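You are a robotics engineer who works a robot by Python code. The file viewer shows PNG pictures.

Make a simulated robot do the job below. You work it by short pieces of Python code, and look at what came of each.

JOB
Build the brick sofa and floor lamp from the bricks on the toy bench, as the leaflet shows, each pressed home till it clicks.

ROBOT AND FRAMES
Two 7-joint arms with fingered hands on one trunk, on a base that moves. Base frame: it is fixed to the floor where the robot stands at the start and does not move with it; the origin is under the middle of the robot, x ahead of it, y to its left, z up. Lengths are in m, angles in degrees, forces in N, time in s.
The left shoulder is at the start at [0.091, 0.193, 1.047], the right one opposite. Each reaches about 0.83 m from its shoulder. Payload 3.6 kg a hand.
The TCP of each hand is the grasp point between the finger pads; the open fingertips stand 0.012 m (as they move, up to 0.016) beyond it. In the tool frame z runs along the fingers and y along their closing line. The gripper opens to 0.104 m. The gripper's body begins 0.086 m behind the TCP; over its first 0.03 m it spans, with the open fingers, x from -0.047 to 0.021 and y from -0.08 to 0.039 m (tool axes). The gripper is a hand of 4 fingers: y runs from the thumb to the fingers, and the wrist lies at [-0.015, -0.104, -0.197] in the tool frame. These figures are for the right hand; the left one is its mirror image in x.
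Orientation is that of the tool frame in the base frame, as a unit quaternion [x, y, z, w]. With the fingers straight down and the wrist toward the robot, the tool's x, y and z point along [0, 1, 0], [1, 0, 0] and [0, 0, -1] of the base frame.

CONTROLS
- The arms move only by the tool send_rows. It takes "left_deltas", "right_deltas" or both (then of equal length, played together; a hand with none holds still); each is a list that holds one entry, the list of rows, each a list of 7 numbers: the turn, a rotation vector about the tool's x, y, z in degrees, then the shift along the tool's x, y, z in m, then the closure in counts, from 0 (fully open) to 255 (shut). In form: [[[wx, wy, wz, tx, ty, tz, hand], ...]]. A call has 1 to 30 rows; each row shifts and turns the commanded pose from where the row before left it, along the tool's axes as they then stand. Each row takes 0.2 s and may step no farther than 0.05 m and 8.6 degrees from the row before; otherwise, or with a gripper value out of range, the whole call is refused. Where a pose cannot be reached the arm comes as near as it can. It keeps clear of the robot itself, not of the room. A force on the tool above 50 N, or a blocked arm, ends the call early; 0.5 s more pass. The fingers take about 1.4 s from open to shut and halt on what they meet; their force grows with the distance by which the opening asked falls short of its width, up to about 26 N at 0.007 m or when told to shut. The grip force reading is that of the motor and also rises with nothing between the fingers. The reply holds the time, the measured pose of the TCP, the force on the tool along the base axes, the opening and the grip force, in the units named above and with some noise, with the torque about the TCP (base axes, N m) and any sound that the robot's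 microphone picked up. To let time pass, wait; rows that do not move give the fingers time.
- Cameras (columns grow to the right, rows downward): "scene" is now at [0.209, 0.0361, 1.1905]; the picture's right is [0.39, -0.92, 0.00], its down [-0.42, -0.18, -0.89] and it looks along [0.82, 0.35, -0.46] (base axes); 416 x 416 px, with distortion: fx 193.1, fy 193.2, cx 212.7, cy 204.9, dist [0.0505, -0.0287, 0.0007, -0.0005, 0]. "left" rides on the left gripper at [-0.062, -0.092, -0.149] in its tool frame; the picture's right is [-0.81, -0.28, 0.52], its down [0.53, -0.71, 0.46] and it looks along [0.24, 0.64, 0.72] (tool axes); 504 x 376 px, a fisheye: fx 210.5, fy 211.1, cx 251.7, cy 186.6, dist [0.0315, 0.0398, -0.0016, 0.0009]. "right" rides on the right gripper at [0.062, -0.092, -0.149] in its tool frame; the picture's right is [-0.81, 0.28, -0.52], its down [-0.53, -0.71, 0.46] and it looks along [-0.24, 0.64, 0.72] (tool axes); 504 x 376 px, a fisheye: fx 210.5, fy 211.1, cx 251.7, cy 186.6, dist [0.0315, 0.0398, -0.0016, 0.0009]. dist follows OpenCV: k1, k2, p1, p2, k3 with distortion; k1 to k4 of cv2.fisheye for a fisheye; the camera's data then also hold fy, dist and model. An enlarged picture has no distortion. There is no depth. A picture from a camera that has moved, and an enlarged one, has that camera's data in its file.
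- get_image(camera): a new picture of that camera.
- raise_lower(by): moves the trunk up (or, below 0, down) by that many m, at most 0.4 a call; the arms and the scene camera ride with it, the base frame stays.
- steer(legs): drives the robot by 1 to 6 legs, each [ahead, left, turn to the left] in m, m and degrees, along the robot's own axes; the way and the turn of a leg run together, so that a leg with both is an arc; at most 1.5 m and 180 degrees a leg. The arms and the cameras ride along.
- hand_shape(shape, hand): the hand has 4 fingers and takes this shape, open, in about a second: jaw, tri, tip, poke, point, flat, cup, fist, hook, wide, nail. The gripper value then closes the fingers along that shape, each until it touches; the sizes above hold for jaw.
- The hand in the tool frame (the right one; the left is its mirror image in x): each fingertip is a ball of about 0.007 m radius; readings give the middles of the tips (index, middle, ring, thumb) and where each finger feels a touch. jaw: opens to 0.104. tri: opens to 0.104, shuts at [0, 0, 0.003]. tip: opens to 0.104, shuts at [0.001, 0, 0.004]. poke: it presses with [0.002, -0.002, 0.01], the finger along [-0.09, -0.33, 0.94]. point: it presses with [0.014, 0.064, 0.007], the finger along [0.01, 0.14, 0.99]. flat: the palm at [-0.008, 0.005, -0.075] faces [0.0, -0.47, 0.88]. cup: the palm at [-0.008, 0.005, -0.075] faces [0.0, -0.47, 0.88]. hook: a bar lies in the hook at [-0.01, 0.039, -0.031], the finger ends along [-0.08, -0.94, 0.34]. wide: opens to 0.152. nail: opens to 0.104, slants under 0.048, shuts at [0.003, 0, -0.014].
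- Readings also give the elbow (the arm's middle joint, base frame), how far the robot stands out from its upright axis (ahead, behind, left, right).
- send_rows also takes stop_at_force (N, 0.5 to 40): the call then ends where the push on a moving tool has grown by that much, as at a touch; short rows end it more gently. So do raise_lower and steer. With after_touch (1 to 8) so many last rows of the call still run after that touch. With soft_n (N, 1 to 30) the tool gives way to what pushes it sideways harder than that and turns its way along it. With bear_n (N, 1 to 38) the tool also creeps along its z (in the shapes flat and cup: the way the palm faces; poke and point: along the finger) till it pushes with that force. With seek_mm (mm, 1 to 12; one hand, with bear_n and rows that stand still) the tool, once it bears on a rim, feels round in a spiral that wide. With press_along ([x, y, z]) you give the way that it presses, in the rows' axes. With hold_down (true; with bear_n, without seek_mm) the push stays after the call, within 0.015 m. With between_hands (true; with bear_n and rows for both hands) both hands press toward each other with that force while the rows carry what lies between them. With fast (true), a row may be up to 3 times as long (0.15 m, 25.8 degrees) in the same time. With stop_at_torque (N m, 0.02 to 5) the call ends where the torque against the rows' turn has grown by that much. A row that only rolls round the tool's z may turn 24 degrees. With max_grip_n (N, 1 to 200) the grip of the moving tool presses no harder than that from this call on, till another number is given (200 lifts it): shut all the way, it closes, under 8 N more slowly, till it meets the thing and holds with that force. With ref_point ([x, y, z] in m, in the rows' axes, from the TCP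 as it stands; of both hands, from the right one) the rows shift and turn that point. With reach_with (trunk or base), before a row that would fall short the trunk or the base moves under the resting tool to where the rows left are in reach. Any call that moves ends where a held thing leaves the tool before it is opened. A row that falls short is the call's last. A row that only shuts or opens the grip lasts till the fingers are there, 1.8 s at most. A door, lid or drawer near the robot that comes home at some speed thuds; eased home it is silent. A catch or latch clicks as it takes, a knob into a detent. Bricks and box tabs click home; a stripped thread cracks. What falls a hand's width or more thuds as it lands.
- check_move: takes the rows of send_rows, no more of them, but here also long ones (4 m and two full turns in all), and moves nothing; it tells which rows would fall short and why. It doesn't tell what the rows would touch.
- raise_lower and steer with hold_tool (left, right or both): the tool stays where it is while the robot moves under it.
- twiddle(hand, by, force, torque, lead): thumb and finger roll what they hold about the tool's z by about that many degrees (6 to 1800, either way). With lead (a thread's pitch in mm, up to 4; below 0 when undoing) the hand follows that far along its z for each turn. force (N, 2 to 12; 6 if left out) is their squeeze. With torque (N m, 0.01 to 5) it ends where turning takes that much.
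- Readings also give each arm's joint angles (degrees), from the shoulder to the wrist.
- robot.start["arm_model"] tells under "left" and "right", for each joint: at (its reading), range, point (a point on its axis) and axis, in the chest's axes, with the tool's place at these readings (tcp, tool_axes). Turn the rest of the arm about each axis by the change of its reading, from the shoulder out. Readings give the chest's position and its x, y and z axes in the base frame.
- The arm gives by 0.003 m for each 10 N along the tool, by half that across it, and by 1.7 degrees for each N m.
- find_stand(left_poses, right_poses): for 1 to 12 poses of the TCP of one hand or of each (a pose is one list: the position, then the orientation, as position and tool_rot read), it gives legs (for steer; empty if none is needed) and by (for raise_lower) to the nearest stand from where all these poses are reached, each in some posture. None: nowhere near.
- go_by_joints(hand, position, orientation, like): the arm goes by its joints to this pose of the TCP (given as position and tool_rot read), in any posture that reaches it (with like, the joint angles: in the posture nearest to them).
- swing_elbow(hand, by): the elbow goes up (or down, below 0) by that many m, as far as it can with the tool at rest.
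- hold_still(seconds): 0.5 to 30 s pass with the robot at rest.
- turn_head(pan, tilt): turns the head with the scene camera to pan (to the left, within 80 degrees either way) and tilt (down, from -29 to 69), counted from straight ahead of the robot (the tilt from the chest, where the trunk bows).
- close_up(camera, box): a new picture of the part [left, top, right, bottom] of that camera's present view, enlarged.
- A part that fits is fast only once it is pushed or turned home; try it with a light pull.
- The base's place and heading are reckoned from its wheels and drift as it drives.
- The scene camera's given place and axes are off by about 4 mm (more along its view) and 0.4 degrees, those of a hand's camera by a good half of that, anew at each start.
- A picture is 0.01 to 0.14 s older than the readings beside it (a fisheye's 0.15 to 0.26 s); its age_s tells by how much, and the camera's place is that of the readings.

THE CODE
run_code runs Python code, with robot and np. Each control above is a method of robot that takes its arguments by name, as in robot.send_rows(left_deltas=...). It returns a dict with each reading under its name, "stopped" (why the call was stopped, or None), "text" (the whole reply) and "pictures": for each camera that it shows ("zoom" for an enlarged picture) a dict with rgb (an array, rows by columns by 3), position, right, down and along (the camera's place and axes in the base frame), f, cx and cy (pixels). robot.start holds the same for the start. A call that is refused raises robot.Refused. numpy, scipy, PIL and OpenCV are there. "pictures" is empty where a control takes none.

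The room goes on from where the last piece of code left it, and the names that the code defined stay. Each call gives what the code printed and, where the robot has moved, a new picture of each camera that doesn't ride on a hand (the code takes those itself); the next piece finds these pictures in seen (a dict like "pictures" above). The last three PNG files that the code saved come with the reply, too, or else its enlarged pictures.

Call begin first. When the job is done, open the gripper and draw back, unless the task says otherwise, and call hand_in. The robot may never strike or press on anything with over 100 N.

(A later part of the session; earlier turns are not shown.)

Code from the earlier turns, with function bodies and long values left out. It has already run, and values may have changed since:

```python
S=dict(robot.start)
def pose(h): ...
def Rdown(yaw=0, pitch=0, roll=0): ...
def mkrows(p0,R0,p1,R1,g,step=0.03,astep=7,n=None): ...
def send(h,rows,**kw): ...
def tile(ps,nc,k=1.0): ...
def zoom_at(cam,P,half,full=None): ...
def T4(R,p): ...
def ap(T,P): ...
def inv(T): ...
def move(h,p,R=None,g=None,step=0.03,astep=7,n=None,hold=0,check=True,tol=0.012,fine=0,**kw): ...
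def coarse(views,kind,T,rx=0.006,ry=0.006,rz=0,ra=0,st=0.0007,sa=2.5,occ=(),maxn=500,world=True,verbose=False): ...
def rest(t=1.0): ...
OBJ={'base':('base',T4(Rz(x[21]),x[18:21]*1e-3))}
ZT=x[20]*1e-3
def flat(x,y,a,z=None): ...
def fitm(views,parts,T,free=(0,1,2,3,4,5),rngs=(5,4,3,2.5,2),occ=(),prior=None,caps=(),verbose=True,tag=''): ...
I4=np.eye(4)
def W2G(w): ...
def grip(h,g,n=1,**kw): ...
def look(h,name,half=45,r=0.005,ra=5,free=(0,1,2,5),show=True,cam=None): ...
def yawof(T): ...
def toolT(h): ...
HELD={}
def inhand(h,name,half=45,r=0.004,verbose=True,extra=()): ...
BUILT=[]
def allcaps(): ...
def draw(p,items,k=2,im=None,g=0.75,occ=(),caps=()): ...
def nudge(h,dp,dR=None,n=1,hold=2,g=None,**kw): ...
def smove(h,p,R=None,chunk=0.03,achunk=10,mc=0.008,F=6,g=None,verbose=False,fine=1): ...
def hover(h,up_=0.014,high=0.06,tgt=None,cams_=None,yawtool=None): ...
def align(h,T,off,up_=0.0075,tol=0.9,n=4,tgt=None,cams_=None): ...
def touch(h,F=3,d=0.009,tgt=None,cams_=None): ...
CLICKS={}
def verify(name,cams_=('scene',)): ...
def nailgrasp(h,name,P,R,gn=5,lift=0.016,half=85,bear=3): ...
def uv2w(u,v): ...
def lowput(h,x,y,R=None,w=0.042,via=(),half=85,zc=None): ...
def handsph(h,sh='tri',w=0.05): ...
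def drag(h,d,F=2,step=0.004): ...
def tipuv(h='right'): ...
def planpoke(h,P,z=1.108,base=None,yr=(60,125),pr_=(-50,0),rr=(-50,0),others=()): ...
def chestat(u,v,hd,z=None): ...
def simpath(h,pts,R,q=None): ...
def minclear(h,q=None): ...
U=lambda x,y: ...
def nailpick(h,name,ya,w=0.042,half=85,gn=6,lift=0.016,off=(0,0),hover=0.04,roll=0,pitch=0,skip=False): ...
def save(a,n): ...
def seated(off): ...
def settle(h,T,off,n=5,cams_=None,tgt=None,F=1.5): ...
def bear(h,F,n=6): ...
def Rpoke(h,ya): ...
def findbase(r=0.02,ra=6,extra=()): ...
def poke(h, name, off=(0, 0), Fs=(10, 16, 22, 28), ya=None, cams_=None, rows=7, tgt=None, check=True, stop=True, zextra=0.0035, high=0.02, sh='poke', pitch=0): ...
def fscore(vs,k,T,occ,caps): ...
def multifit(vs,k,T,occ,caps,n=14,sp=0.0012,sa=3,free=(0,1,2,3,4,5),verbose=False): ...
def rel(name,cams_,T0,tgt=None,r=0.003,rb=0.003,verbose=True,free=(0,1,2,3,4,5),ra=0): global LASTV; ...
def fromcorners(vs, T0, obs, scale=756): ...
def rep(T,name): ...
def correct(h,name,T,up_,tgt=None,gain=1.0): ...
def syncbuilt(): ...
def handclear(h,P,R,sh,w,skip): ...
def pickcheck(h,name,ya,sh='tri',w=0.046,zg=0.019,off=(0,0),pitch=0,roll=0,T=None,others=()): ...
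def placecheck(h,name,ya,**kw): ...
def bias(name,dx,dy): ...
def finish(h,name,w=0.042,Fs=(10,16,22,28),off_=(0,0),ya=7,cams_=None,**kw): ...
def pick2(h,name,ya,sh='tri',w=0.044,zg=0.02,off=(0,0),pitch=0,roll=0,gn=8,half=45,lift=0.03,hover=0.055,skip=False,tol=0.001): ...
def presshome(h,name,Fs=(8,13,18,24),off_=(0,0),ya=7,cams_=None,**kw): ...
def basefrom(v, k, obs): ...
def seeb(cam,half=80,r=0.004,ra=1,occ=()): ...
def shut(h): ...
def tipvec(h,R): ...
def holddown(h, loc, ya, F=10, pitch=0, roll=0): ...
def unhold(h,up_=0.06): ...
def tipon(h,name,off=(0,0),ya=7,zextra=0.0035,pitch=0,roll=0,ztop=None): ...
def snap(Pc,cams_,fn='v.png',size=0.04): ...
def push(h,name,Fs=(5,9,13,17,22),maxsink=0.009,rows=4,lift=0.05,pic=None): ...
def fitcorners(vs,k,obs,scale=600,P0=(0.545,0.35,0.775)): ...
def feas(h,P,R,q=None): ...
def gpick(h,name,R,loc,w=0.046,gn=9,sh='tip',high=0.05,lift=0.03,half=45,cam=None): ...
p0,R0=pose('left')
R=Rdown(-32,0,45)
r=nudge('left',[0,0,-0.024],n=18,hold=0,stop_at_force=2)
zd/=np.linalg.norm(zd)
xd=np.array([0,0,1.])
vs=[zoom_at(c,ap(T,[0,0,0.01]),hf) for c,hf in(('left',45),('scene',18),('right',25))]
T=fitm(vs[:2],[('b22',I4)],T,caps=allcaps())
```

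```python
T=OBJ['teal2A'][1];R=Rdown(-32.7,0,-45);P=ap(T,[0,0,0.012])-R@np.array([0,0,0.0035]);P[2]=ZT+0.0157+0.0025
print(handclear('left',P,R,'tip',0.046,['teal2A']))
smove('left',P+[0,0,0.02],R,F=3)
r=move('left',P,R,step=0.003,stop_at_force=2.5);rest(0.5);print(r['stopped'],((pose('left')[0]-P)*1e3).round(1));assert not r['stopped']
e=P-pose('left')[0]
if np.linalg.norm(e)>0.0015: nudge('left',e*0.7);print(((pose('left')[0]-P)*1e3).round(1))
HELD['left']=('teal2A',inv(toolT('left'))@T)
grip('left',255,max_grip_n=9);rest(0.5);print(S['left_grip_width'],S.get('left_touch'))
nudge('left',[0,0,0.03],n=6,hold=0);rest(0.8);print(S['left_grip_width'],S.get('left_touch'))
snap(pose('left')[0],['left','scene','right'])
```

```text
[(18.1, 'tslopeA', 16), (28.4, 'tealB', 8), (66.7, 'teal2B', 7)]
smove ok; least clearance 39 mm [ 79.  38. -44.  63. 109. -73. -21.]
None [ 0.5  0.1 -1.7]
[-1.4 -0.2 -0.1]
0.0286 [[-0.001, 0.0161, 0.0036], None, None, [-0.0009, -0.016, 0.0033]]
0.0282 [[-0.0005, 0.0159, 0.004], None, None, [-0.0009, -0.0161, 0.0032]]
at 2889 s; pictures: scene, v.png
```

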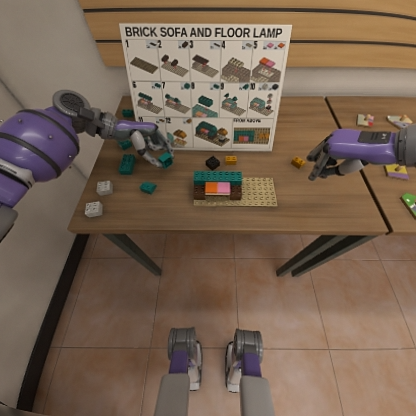

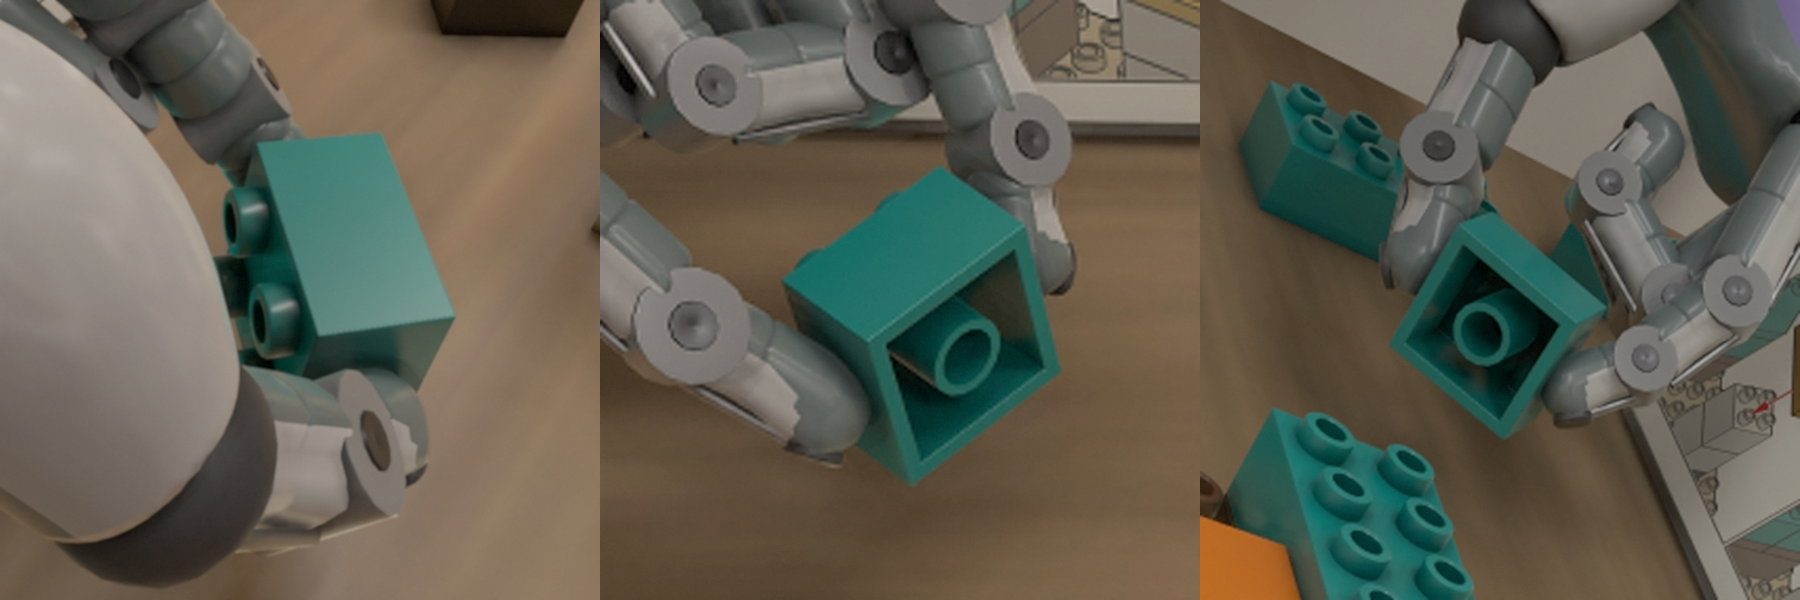

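```python
smove('left',[0.645,0.40,0.845],Rdown(-32,0,0),chunk=0.03,achunk=10,fine=0)
R=Rdown(-32,0,45)
smove('left',[0.662,0.398,0.83],R,chunk=0.03,achunk=10,fine=0)
smove('left',[0.662,0.398,0.79],R,F=3);rest(0.8)
inhand('left','teal2A',45);print(OBJ['teal2A'][1].round(3))
r=nudge('left',[0,0,-0.024],n=18,hold=0,stop_at_force=2);print(r['stopped'],pose('left')[0],S.get('left_touch'))
assert r['stopped']
T=toolT('left')@HELD['left'][1];print(T.round(3))
grip('left',W2G(0.046));rest(0.5);HELD.pop('left')
nudge('left',[0,0,0.055],n=9,hold=0)
smove('left',[0.645,0.41,0.84],Rdown(-32,0,0),chunk=0.03,achunk=10,fine=0);rest(0.8)
OBJ['teal2A']=('b22',flat(T[0,3],T[1,3],yawof(T)));look('left','teal2A',50)
```

```text
smove ok; least clearance 57 mm [ 84.  52. -54. 110.  63. -65.  12.]
smove ok; least clearance 86 mm [ 84.  42. -72. 120.   7. -84.  19.]
smove ok; least clearance 66 mm [ 80.  41. -74. 116.   2. -79.  21.]
coarse 0.50 2.5 [ 4.  -2.4  1.6]
  teal2A n [94] med 0.36 inl 0.88 dx [-1.1   0.95 -0.57 -0.36 -0.32 -2.39]
teal2A p [661.6 399.4 777.1] yaw -122.04 tilt [ 0.62 -0.02] in tool [-9.  -0.4  8.8]
[[-0.53   0.848  0.011  0.662]
 [-0.848 -0.531 -0.     0.399]
 [ 0.005 -0.009  1.     0.777]
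 [ 0.     0.     0.     1.   ]]
stopped in row 15 (left hand): the force on the tool changed by as much as was asked; the commanded pose now lies on the row's line, as far along as the tool got [0.6621 0.3975 0.7723] [[0.0, 0.0142, 0.0039], None, None, [0.0003, -0.0164, 0.0033]]
[[-0.53   0.848  0.011  0.662]
 [-0.848 -0.531 -0.     0.398]
 [ 0.005 -0.009  1.     0.76 ]
 [ 0.     0.     0.     1.   ]]
smove ok; least clearance 82 mm [ 83.  53. -54. 109.  63. -64.  11.]
coarse 0.86 0.0 [-1.6  0.8 -0. ]
  teal2A n [166] med 0.20 inl 0.99 dx [ 0.36 -0.32  0.66 -0.04]
teal2A p [662.6 398.3 760.6] yaw -122.08 tilt [0. 0.]
at 2939 s; pictures: scene, look.png
```

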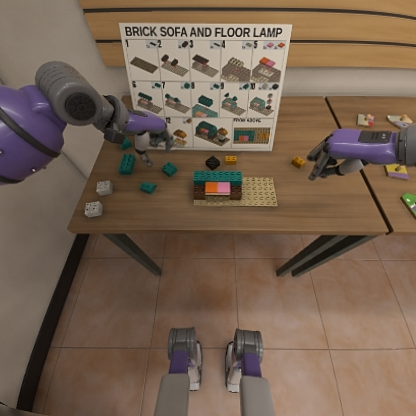

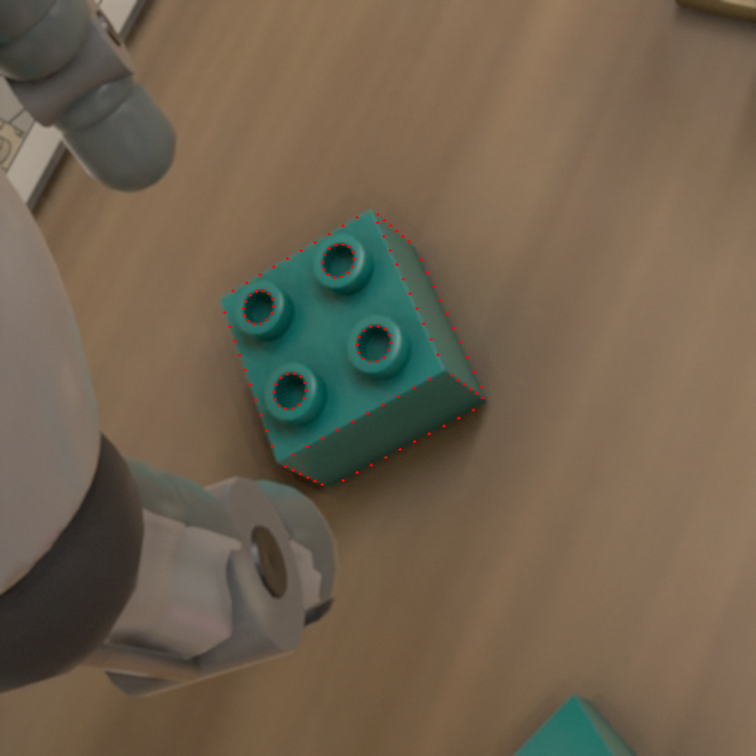

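```python
findbase(0.004,1.5)
# local X at -122; tool yaw -32 -> tool x = -local X
v=pick2('left','teal2A',-32,w=0.044,zg=0.02,off=(0.002,0))
tg=bias('teal2A',-1.5,-1.8)
T,off=hover('left',up_=0.028,high=0.05,cams_=['scene','left'],tgt=tg,yawtool=-83)
T,off=align('left',T,off,up_=0.023,tol=0.9,cams_=['scene','left'],tgt=tg,n=3)
```

```text
base moved [-0.1  0.1 -0.2] turned -0.2
smove ok; least clearance 82 mm [ 85.  49. -54. 106.  63. -65.  10.]
smove ok; least clearance 67 mm [ 82.  49. -55. 104.  61. -62.   8.]
coarse 0.73 0.0 [ 0.  0. -0.]
  teal2A n [140] med 0.29 inl 0.99 dx [-0.41  0.63 -0.94  0.07]
teal2A p [663.4 398.3 759. ] yaw -122.01 tilt [0. 0.]
smove ok; least clearance 59 mm [ 81.  48. -56. 103.  59. -60.   9.]
coarse 0.65 -0.0 [-0.8  0.  -0. ]
  teal2A n [124] med 0.30 inl 0.94 dx [ 0.33 -0.09 -0.    0.08]
teal2A p [663.6 398.8 759.9] yaw -121.93 tilt [0. 0.]
  err [-0.1  0.1 -0.6]
width 0.0274 force 8.4 [[-0.009, 0.015, 0.0039], [0.0079, 0.0157, 0.004], None, [0.0001, -0.0166, 0.0036]] [-0.3, -0.13, 0.17] ['stops so far: 3']
lifted: width 0.0274 [0.22, 0.35, 0.16] ['stops so far: 3']
coarse 0.55 2.5 [ 1.6 -2.4  1.6]
  teal2A n [96] med 0.28 inl 0.83 dx [-0.23  0.95 -1.75  0.07 -1.2  -1.04]
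teal2A p [663.6 397.8 789.7] yaw -120.47 tilt [0.54 1.08] in tool [ 0.6 -1.5 20.7]
smove ok; least clearance 118 mm [ 90.  40. -58. 107.  89. -74. -35.]
smove ok; least clearance 165 mm [ 88.  40. -58. 106.  87. -73. -36.]
  scene n [366, 1328] med 0.17 inl 0.95 dx [-0.08 -0.76  0.55 -0.05 -0.03 -0.01]
  left n [185, 933] med 0.49 inl 0.79 dx [-1.05 -0.36  0.9  -0.17 -0.03 -0.02]
  teal2A n [123, 94] med 0.63 inl 0.75 dx [-0.92 -0.64  0.47 -1.02  2.45  0.84]
teal2A off(col,row,up) mm [ 2.47  2.89 26.82] yaw 0.66 tilt [ 0.8  -2.38] | base p [613.9 200.7 759.9] yaw -83.40 tilt [0.05 0.04]
  asked [-2.39  2.51 -3.68] got [ 0.   4.9 -1.6] rot asked [-1.06  2.28 -0.68] got [-0.77  2.15 -0.69]
teal2A off(col,row,up) mm [-0.6   0.11 23.76] yaw -0.95 tilt [-0.46  2.29] | base p [614.2 200.8 759.6] yaw -83.36 tilt [0.04 0.01]
at 2995 s; pictures: scene, base.png, look.png, rel.png
```

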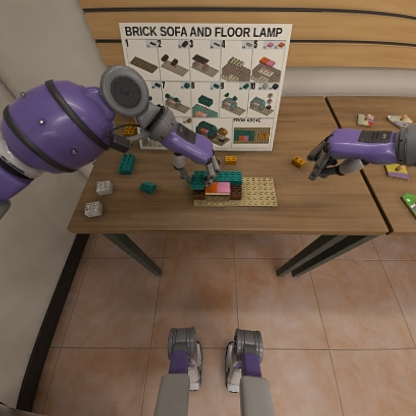

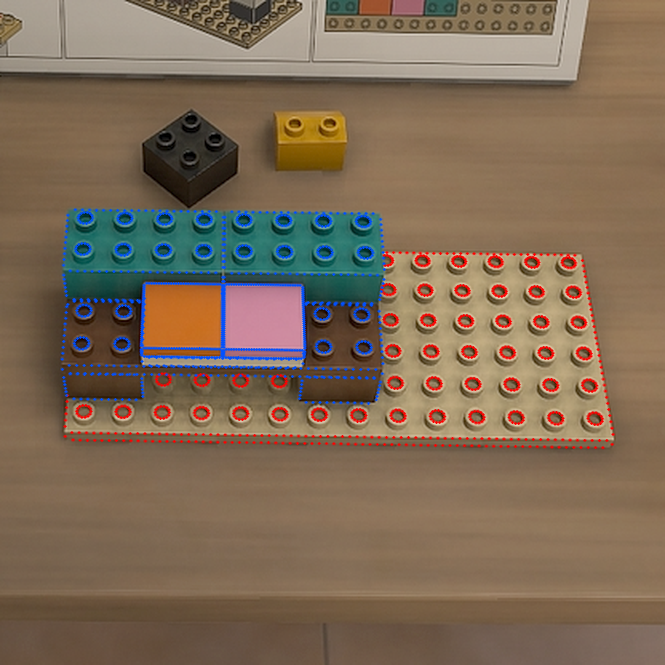

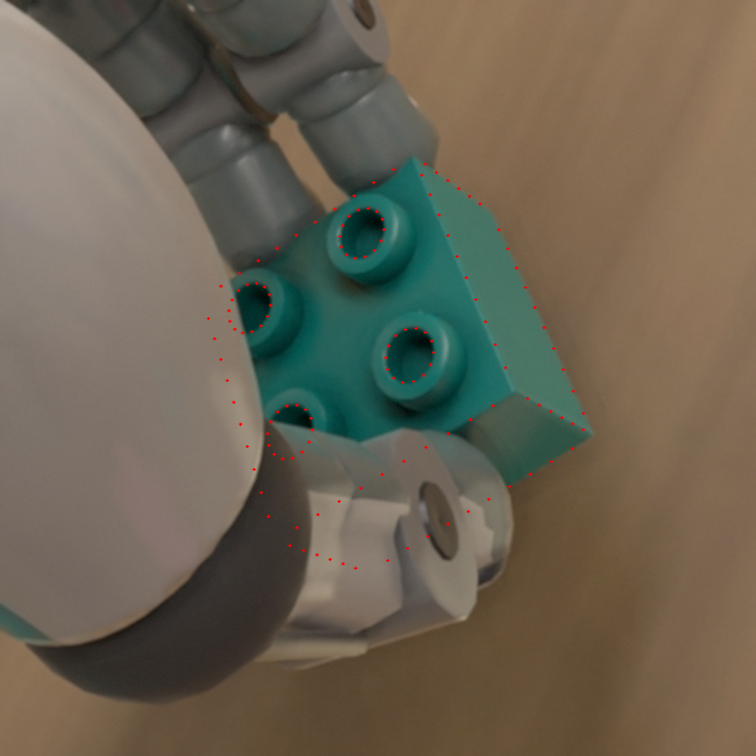

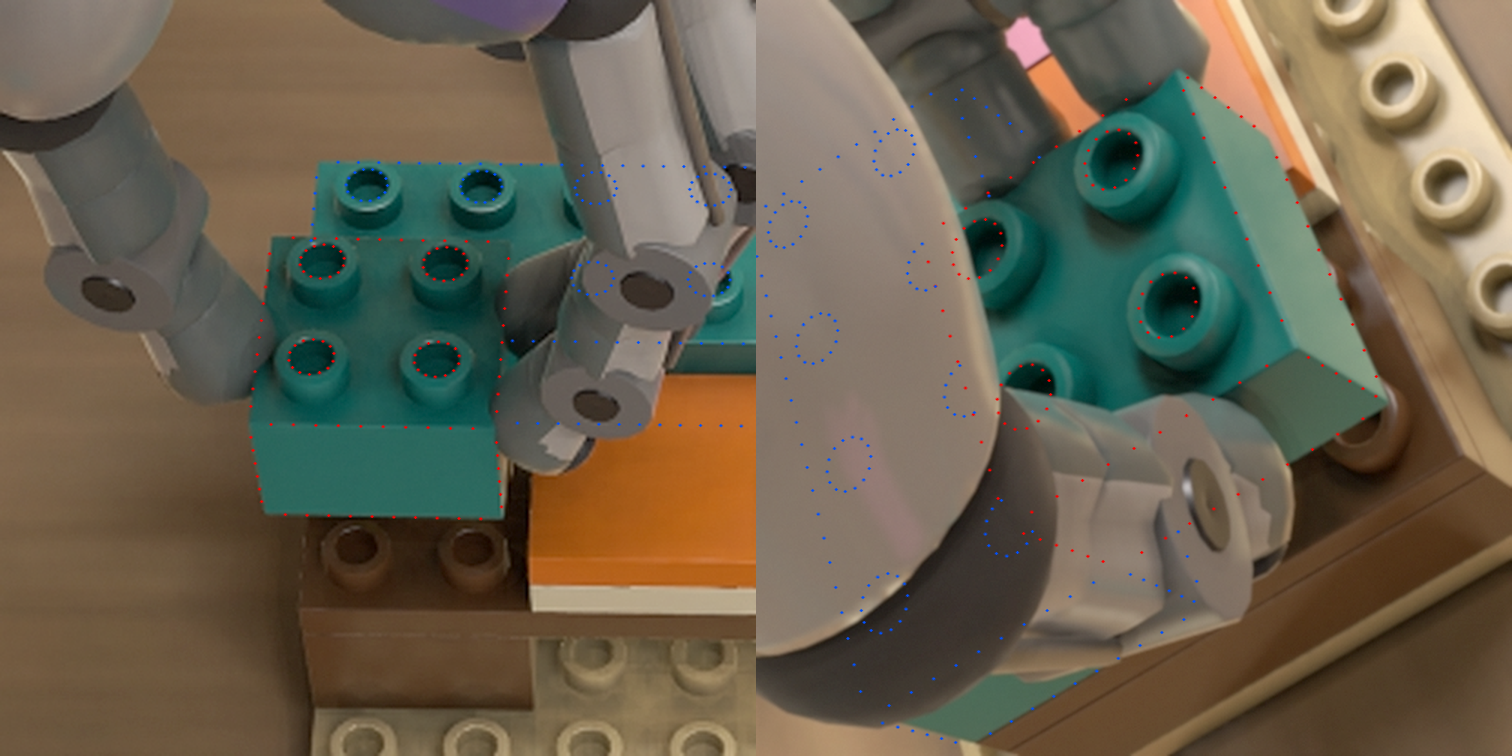

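```python
p0,R0=pose('left');ya=np.degrees(np.arctan2(R0[1,1],R0[0,1]));print(ya,R0[:,2])
move('left',p0+OBJ['base'][1][:3,1]*-0.0005,Rdown(ya+0.5),n=2);rest(0.8)
T,off=rel('teal2A',['scene','right'],toolT('left')@HELD['left'][1],None)
HELD['left']=('teal2A',inv(toolT('left'))@T);print(HELD['left'][1].round(4))
```

```text
-85.98092547545464 [-0.0176 -0.0126 -0.9998]
  scene n [339, 1352] med 0.18 inl 0.94 dx [-0.06  0.23 -0.22  0.01  0.    0.02]
  right n [415, 1579] med 0.27 inl 0.96 dx [ 0.29 -0.3   0.27 -0.07 -0.12 -0.16]
  teal2A n [125, 47] med 0.27 inl 0.91 dx [-0.42 -0.57 -0.26 -0.98  1.52  0.43]
teal2A off(col,row,up) mm [-2.39 -1.31 23.57] yaw -0.08 tilt [ 1.   -0.18] | base p [614.4 200.9 759.3] yaw -83.34 tilt [0.02 0.  ]
[[-0.9993  0.0369 -0.0041  0.0025]
 [ 0.0368  0.9991  0.0194 -0.0005]
 [ 0.0048  0.0192 -0.9998  0.023 ]
 [ 0.      0.      0.      1.    ]]
at 3003 s; pictures: scene, rel.png
```

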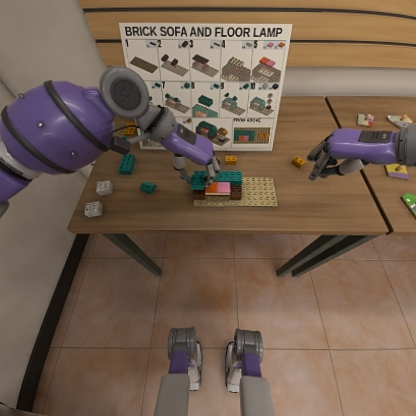

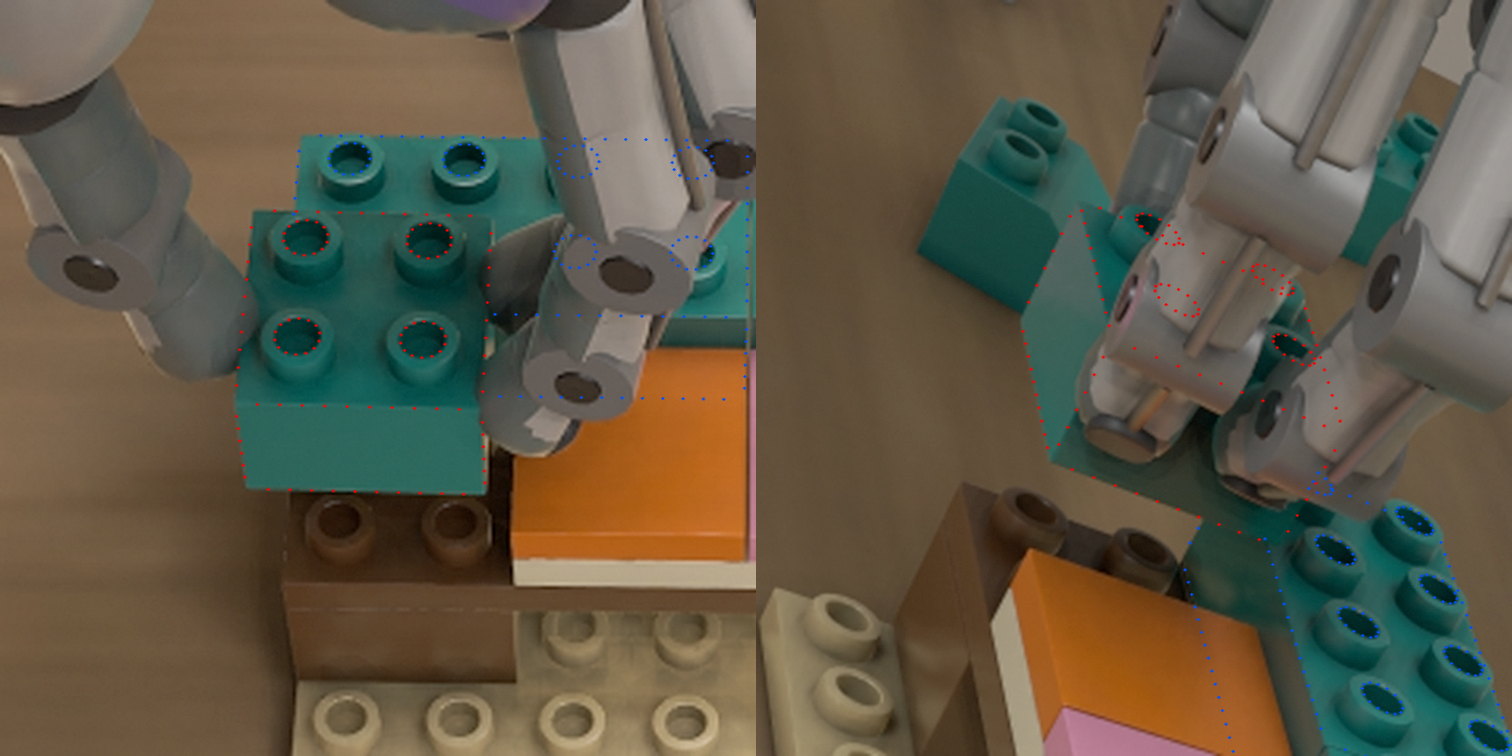

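```python
SR=['scene','right']
nudge('left',OBJ['base'][1][:3,0]*0.001+[0,0,-0.007],n=7,hold=0,stop_at_force=2.5)
T,off=touch('left',F=2,d=0.016,cams_=SR)
if off[2]<5.6: T,off=settle('left',T,off,n=3,cams_=SR,F=1.5)
print(S.get('left_touch'),S['left_grip_width'],HELD['left'][1][:3,3])
```

```text
touch True [-0.02, -0.06, 0.57] None
teal2A off(col,row,up) mm [-2.18 -2.18  3.75] yaw -0.36 tilt [-0.41 -0.33] | base p [614.  200.7 759.7] yaw -83.34 tilt [ 0.07 -0.06]
  slide [ 1.93 -1.55  0.  ] turn 0.4 [-0.36, 0.2, 0.71] None
teal2A off(col,row,up) mm [-1.13 -0.26  4.05] yaw -0.36 tilt [0.43 0.01] | base p [614.3 200.9 759.3] yaw -83.29 tilt [ 0.08 -0.07]
  slide [ 0.32 -0.88  0.  ] turn 0.4 [0.24, 0.19, 2.49] None
teal2A off(col,row,up) mm [ 0.04 -0.12  3.98] yaw 0.25 tilt [-0.11 -0.59] | base p [614.  200.7 759.8] yaw -83.34 tilt [ 0.08 -0.  ]
  slide [0.09 0.05 0.  ] turn -0.3 [-0.15, 0.27, 0.78] None
teal2A off(col,row,up) mm [ 0.13 -0.06  3.86] yaw 0.41 tilt [-0.    0.46] | base p [614.2 200.7 759.3] yaw -83.22 tilt [ 0.08 -0.02]
[[-0.009, 0.0152, 0.0041], [0.0111, 0.0152, 0.005], None, [0.0012, -0.017, 0.0026]] 0.0278 [0.0024 0.0002 0.0219]
at 3038 s; pictures: scene, rel.png
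```

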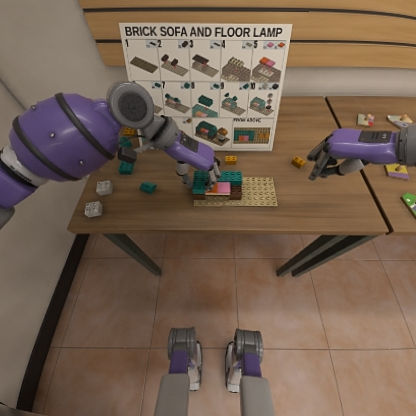

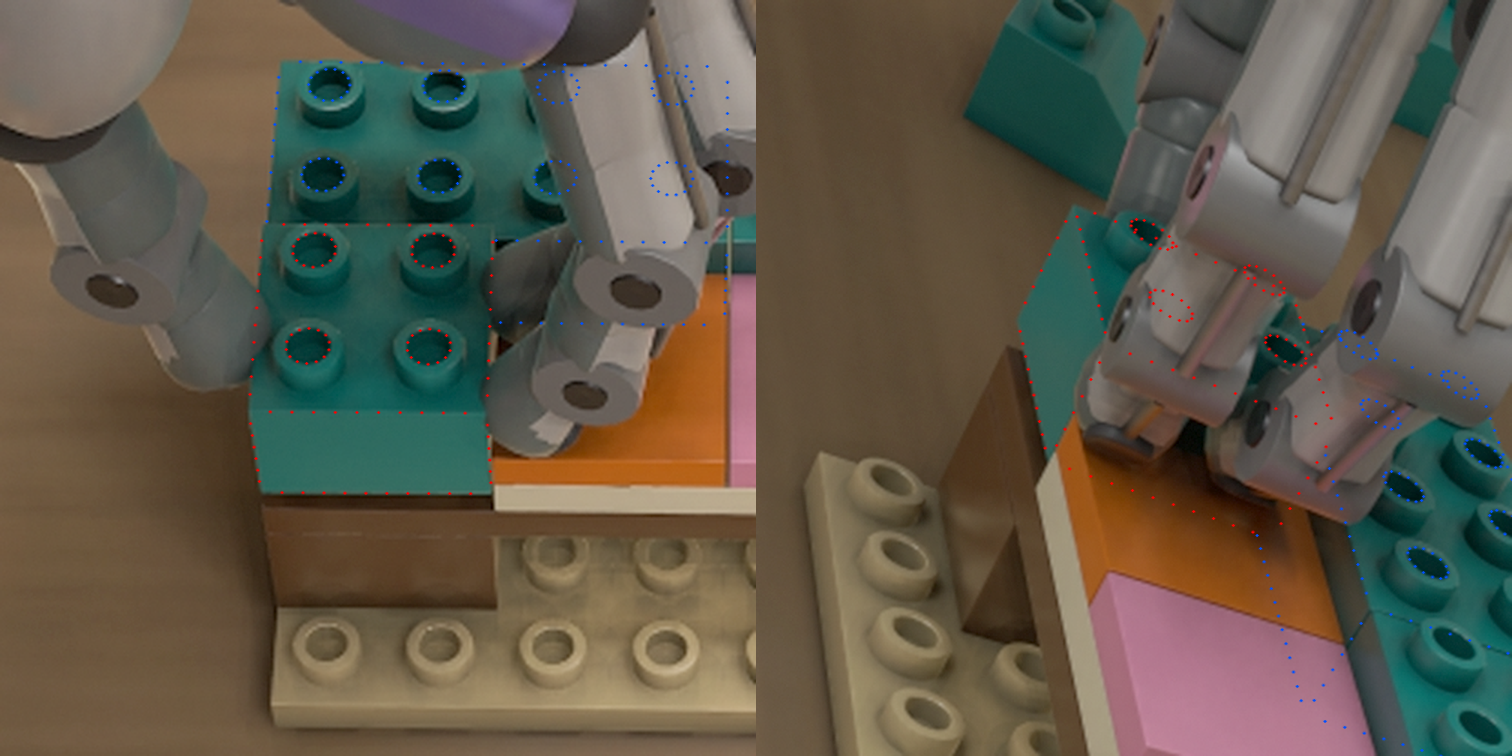

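```python
grip('left',W2G(0.039));rest(0.5);HELD.pop('left')
z0=pose('left')[0][2]
nudge('left',[0,0,0.0052]+OBJ['base'][1][:3,1]*0.001,n=3,hold=1);rest(0.8);print('rose',(pose('left')[0][2]-z0)*1e3)
T,off=rel('teal2A',SR,OBJ['teal2A'][1],None,verbose=False)
vl=look('left','teal2A',45,r=0.003,ra=0,show=False);print('in tool (own camera)',(ap(inv(toolT('left')),OBJ['teal2A'][1][:3,3])*1e3).round(1),'(scene)',(ap(inv(toolT('left')),T[:3,3])*1e3).round(1))
```

```text
rose 3.9000000000000146
teal2A off(col,row,up) mm [ 0.05 -0.04  3.63] yaw -0.04 tilt [-0.16  0.15] | base p [614.2 200.7 759.3] yaw -83.22 tilt [ 0.12 -0.01]
coarse 0.79 -0.0 [ 2.4  0.  -0. ]
  teal2A n [136] med 0.34 inl 0.93 dx [ 0.13 -0.   -0.08  0.06]
teal2A p [584.5 293.8 794.9] yaw -173.21 tilt [0.25 0.16]
in tool (own camera) [-2.3  0.4 26. ] (scene) [ 0.3  0.3 25.9]
at 3051 s; pictures: scene, rel.png
```

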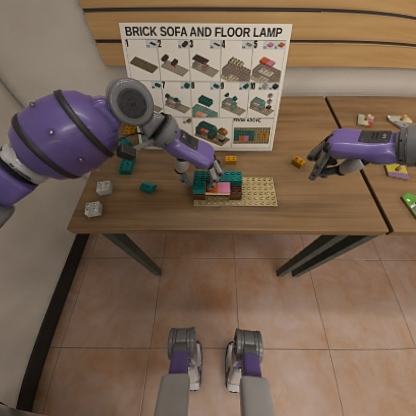

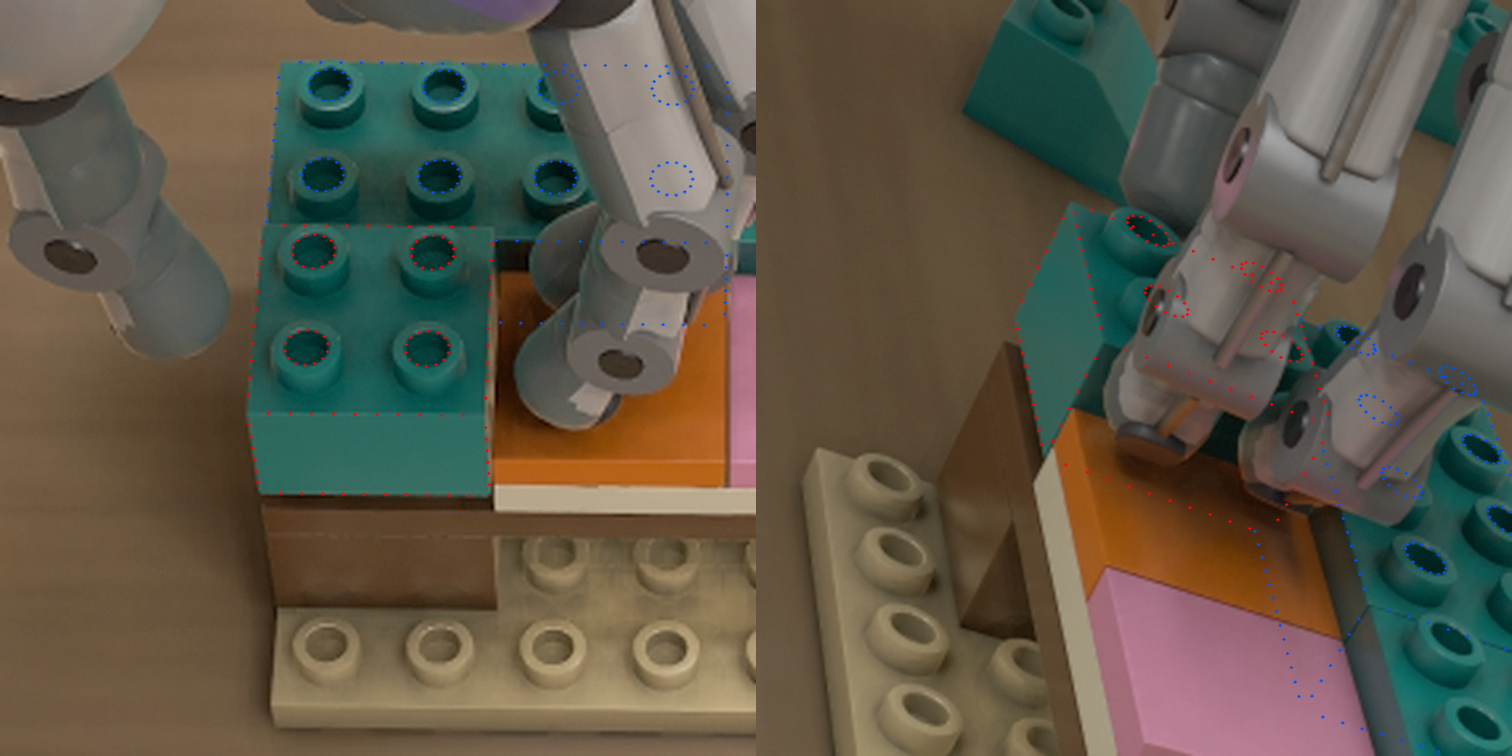

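```python
nudge('left',OBJ['base'][1][:3,1]*-0.0015+[0,0,0.0005],n=1,hold=1);rest(0.5)
grip('left',255,max_grip_n=5);rest(0.8);print(S['left_grip_width'],S['left_grasp_force'],S.get('left_touch'),S['left_mean force'],S['left_fingertips'])
T,off=rel('teal2A',SR,T,None,verbose=False)
```

```text
0.0244 5.0 [[-0.0086, 0.0137, 0.0078], [0.0059, 0.0137, 0.0088], None, [-0.0018, -0.0145, 0.007]] [0.54, -0.24, 2.57] [[-0.0085, 0.0169, 0.0043], [0.0083, 0.0181, 0.0029], [0.0249, -0.0065, -0.0638], [0.0002, -0.0162, 0.0014]]
teal2A off(col,row,up) mm [-0.01 -0.04  3.  ] yaw 0.09 tilt [-0.5  -0.31] | base p [614.2 200.9 759.4] yaw -83.21 tilt [ 0.08 -0.03]
at 3061 s; pictures: scene, rel.png
```

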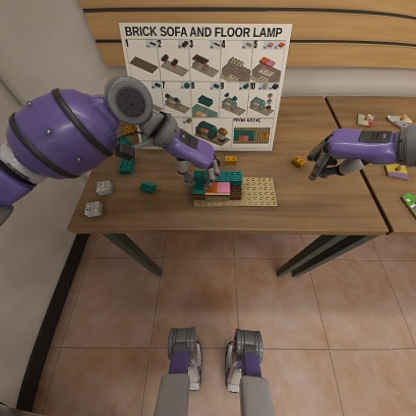

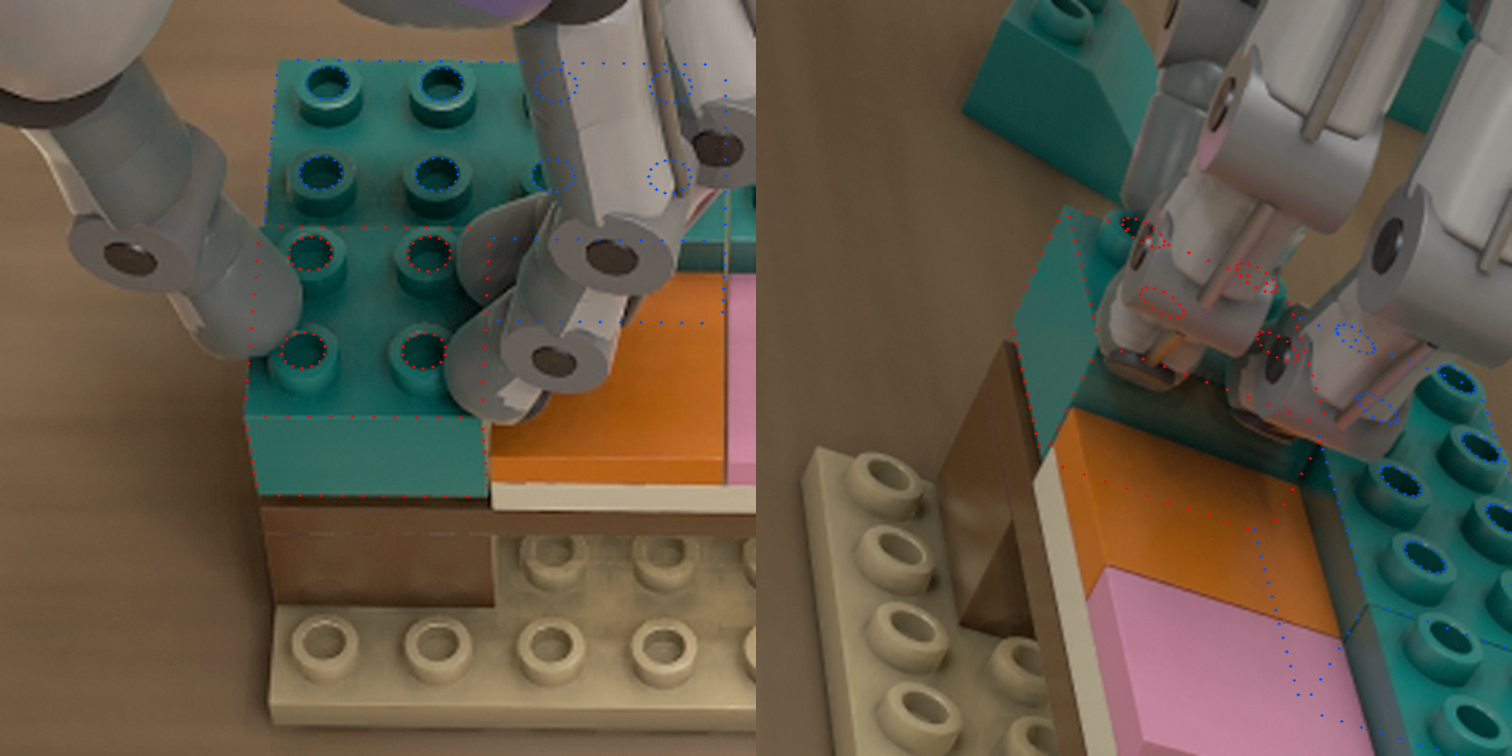

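```python
def edgepush(h,name,Fs=(6,9,12,15,18,22),rows=4,maxsink=0.0075,dw=0.004):
    z0=pose(h)[0][2];w0=S[h+'_grip_width'];ok=False
    for F in Fs:
        r=bear(h,F,rows);print('     ',S.get(h+'_touch'),S[h+'_grasp_force'])
        if r.get('heard'): CLICKS.setdefault(name,[]).append((r['heard'],F));ok=True;break
        if r['stopped'] or z0-pose(h)[0][2]>maxsink or abs(S[h+'_grip_width']-w0)>dw: print('check: sink or width');break
    return ok
ok=edgepush('left','teal2A',Fs=(6,9,12))
T,off=rel('teal2A',SR,T,None,verbose=False)
```

```text
bear 6 dz -0.5 [-0.11, -0.01, 5.39] None None 0.0187
      [[-0.0078, 0.0116, 0.0088], [0.0061, 0.0141, 0.0099], None, [-0.001, -0.0151, 0.0086]] 5.0
check: sink or width
teal2A off(col,row,up) mm [ 0.09 -0.07  2.79] yaw 0.21 tilt [-0.47 -0.74] | base p [614.2 201.  759.4] yaw -83.19 tilt [ 0.05 -0.03]
at 3068 s; pictures: scene, rel.png
```

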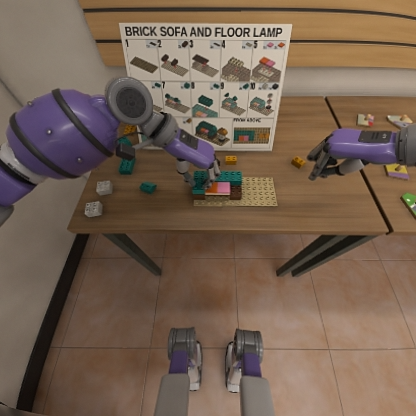

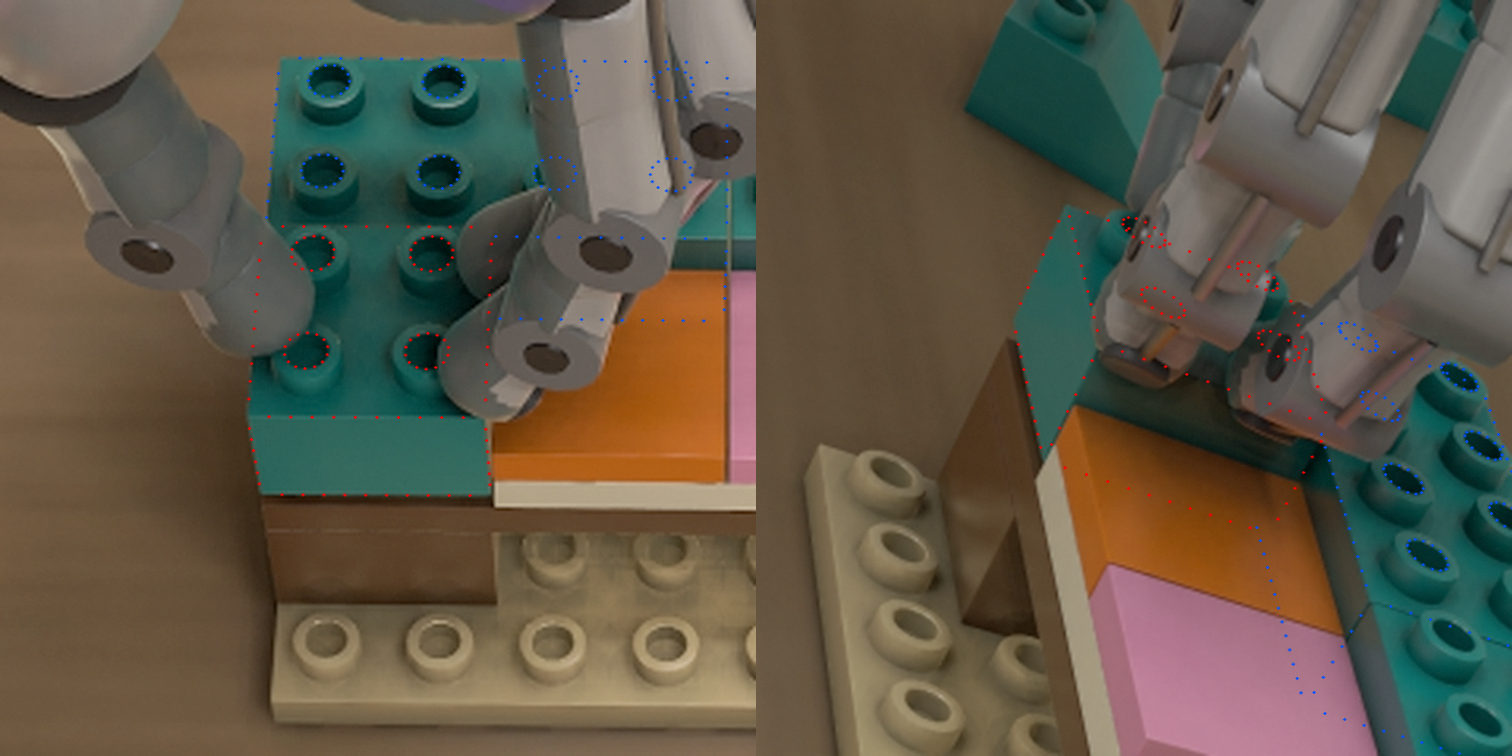

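```python
ok=edgepush('left','teal2A',Fs=(9,12,15))
T,off=rel('teal2A',SR,T,None,verbose=False)
```

```text
bear 9 dz -0.2 [-0.14, -0.91, 7.76] None None 0.0194
      [[-0.007, 0.0107, 0.0075], [0.0064, 0.0131, 0.0099], None, [-0.0011, -0.0145, 0.0078]] 5.5
bear 12 dz -2.9 [-0.07, -0.63, 9.12] None None 0.0194
      [[-0.0085, 0.0123, 0.0081], [0.0069, 0.0129, 0.0099], None, [-0.0011, -0.0148, 0.0093]] 5.2
bear 15 dz -0.1 [0.16, 0.34, 13.97] click None 0.018
      [[-0.0073, 0.0133, 0.0093], [0.0067, 0.0146, 0.011], None, [-0.0007, -0.016, 0.009]] 4.9
teal2A off(col,row,up) mm [ 0.24 -0.1  -0.  ] yaw 0.01 tilt [-0.62  0.28] | base p [613.9 200.9 759.7] yaw -83.23 tilt [0.05 0.01]
at 3077 s; pictures: scene, rel.png
```

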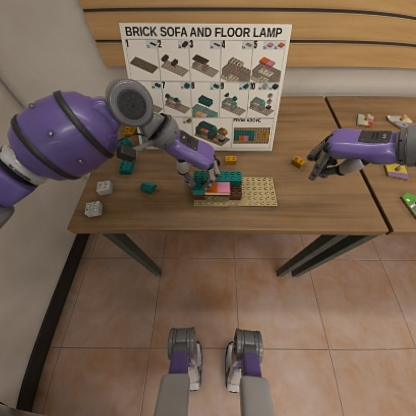

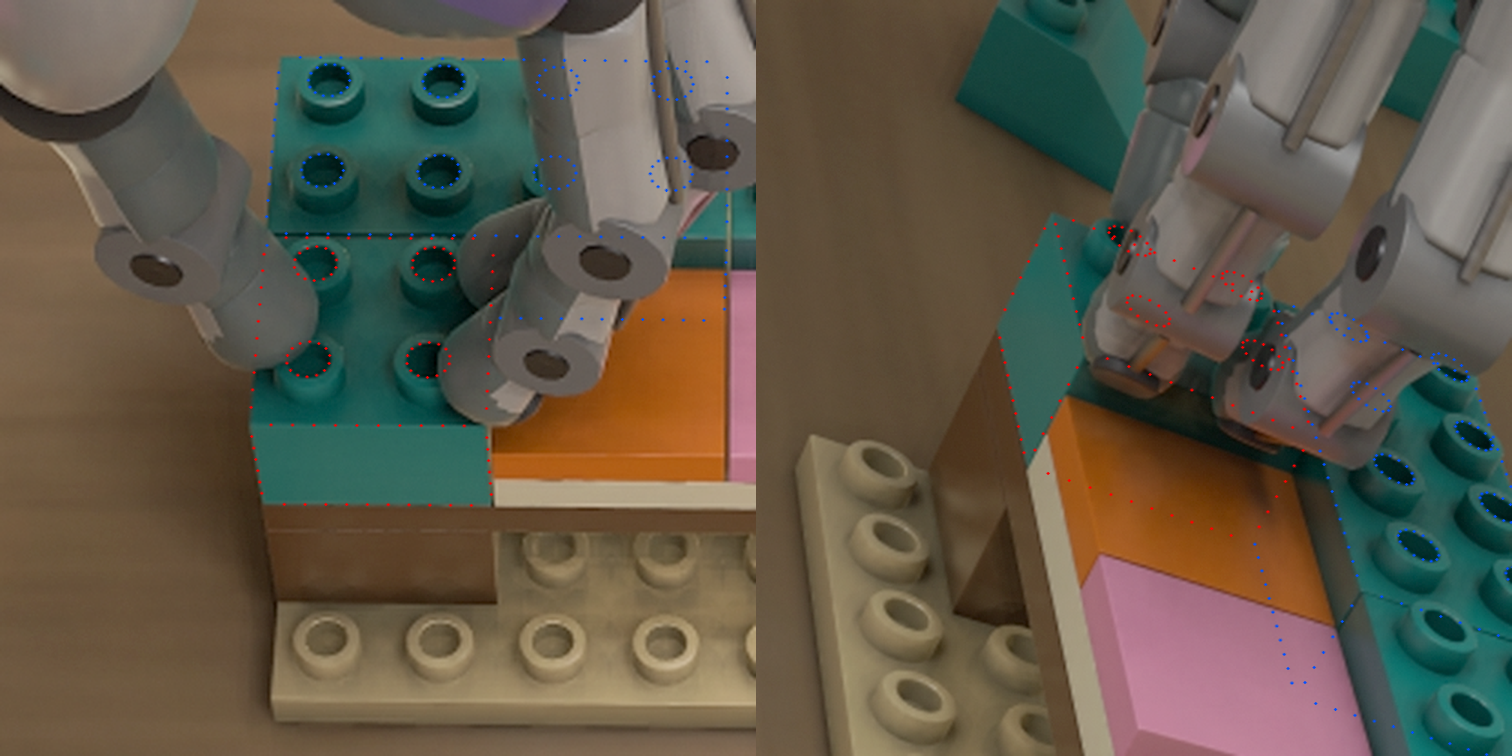

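```python
def edgeoff(h,w=0.038,up_=0.05):
    r=bear(h,4,6);r=bear(h,2.5,3)
    p0,R0=pose(h);send(h,mkrows(p0,R0,p0+[0,0,0.0015],R0,W2G(w),n=1)+[[0,0,0,0,0,0,W2G(w)]]*2)
    nudge(h,[0,0,0.012],n=4,hold=0);nudge(h,[0,0,up_-0.012],n=4,hold=0);rest(0.8)
edgeoff('left');BUILT.append('teal2A');findbase(0.004,1.5)
T,off=verify('teal2A',['scene','right'])
```

```text
bear 4 dz 0.7 [0.12, -0.91, 6.04] None None 0.0179
bear 2.5 dz 0.9 [0.72, -0.85, 3.01] None None 0.0191
  base moved [-0.8  0.6  0.1] turned -0.0
teal2A off(col,row,up) mm [ 0.03 -0.02 -0.03] yaw 0.36 tilt [ 0.05 -0.05] | base p [612.9 201.4 759.9] yaw -83.27 tilt [0.07 0.06]
at 3095 s; pictures: scene, base.png, rel.png
```

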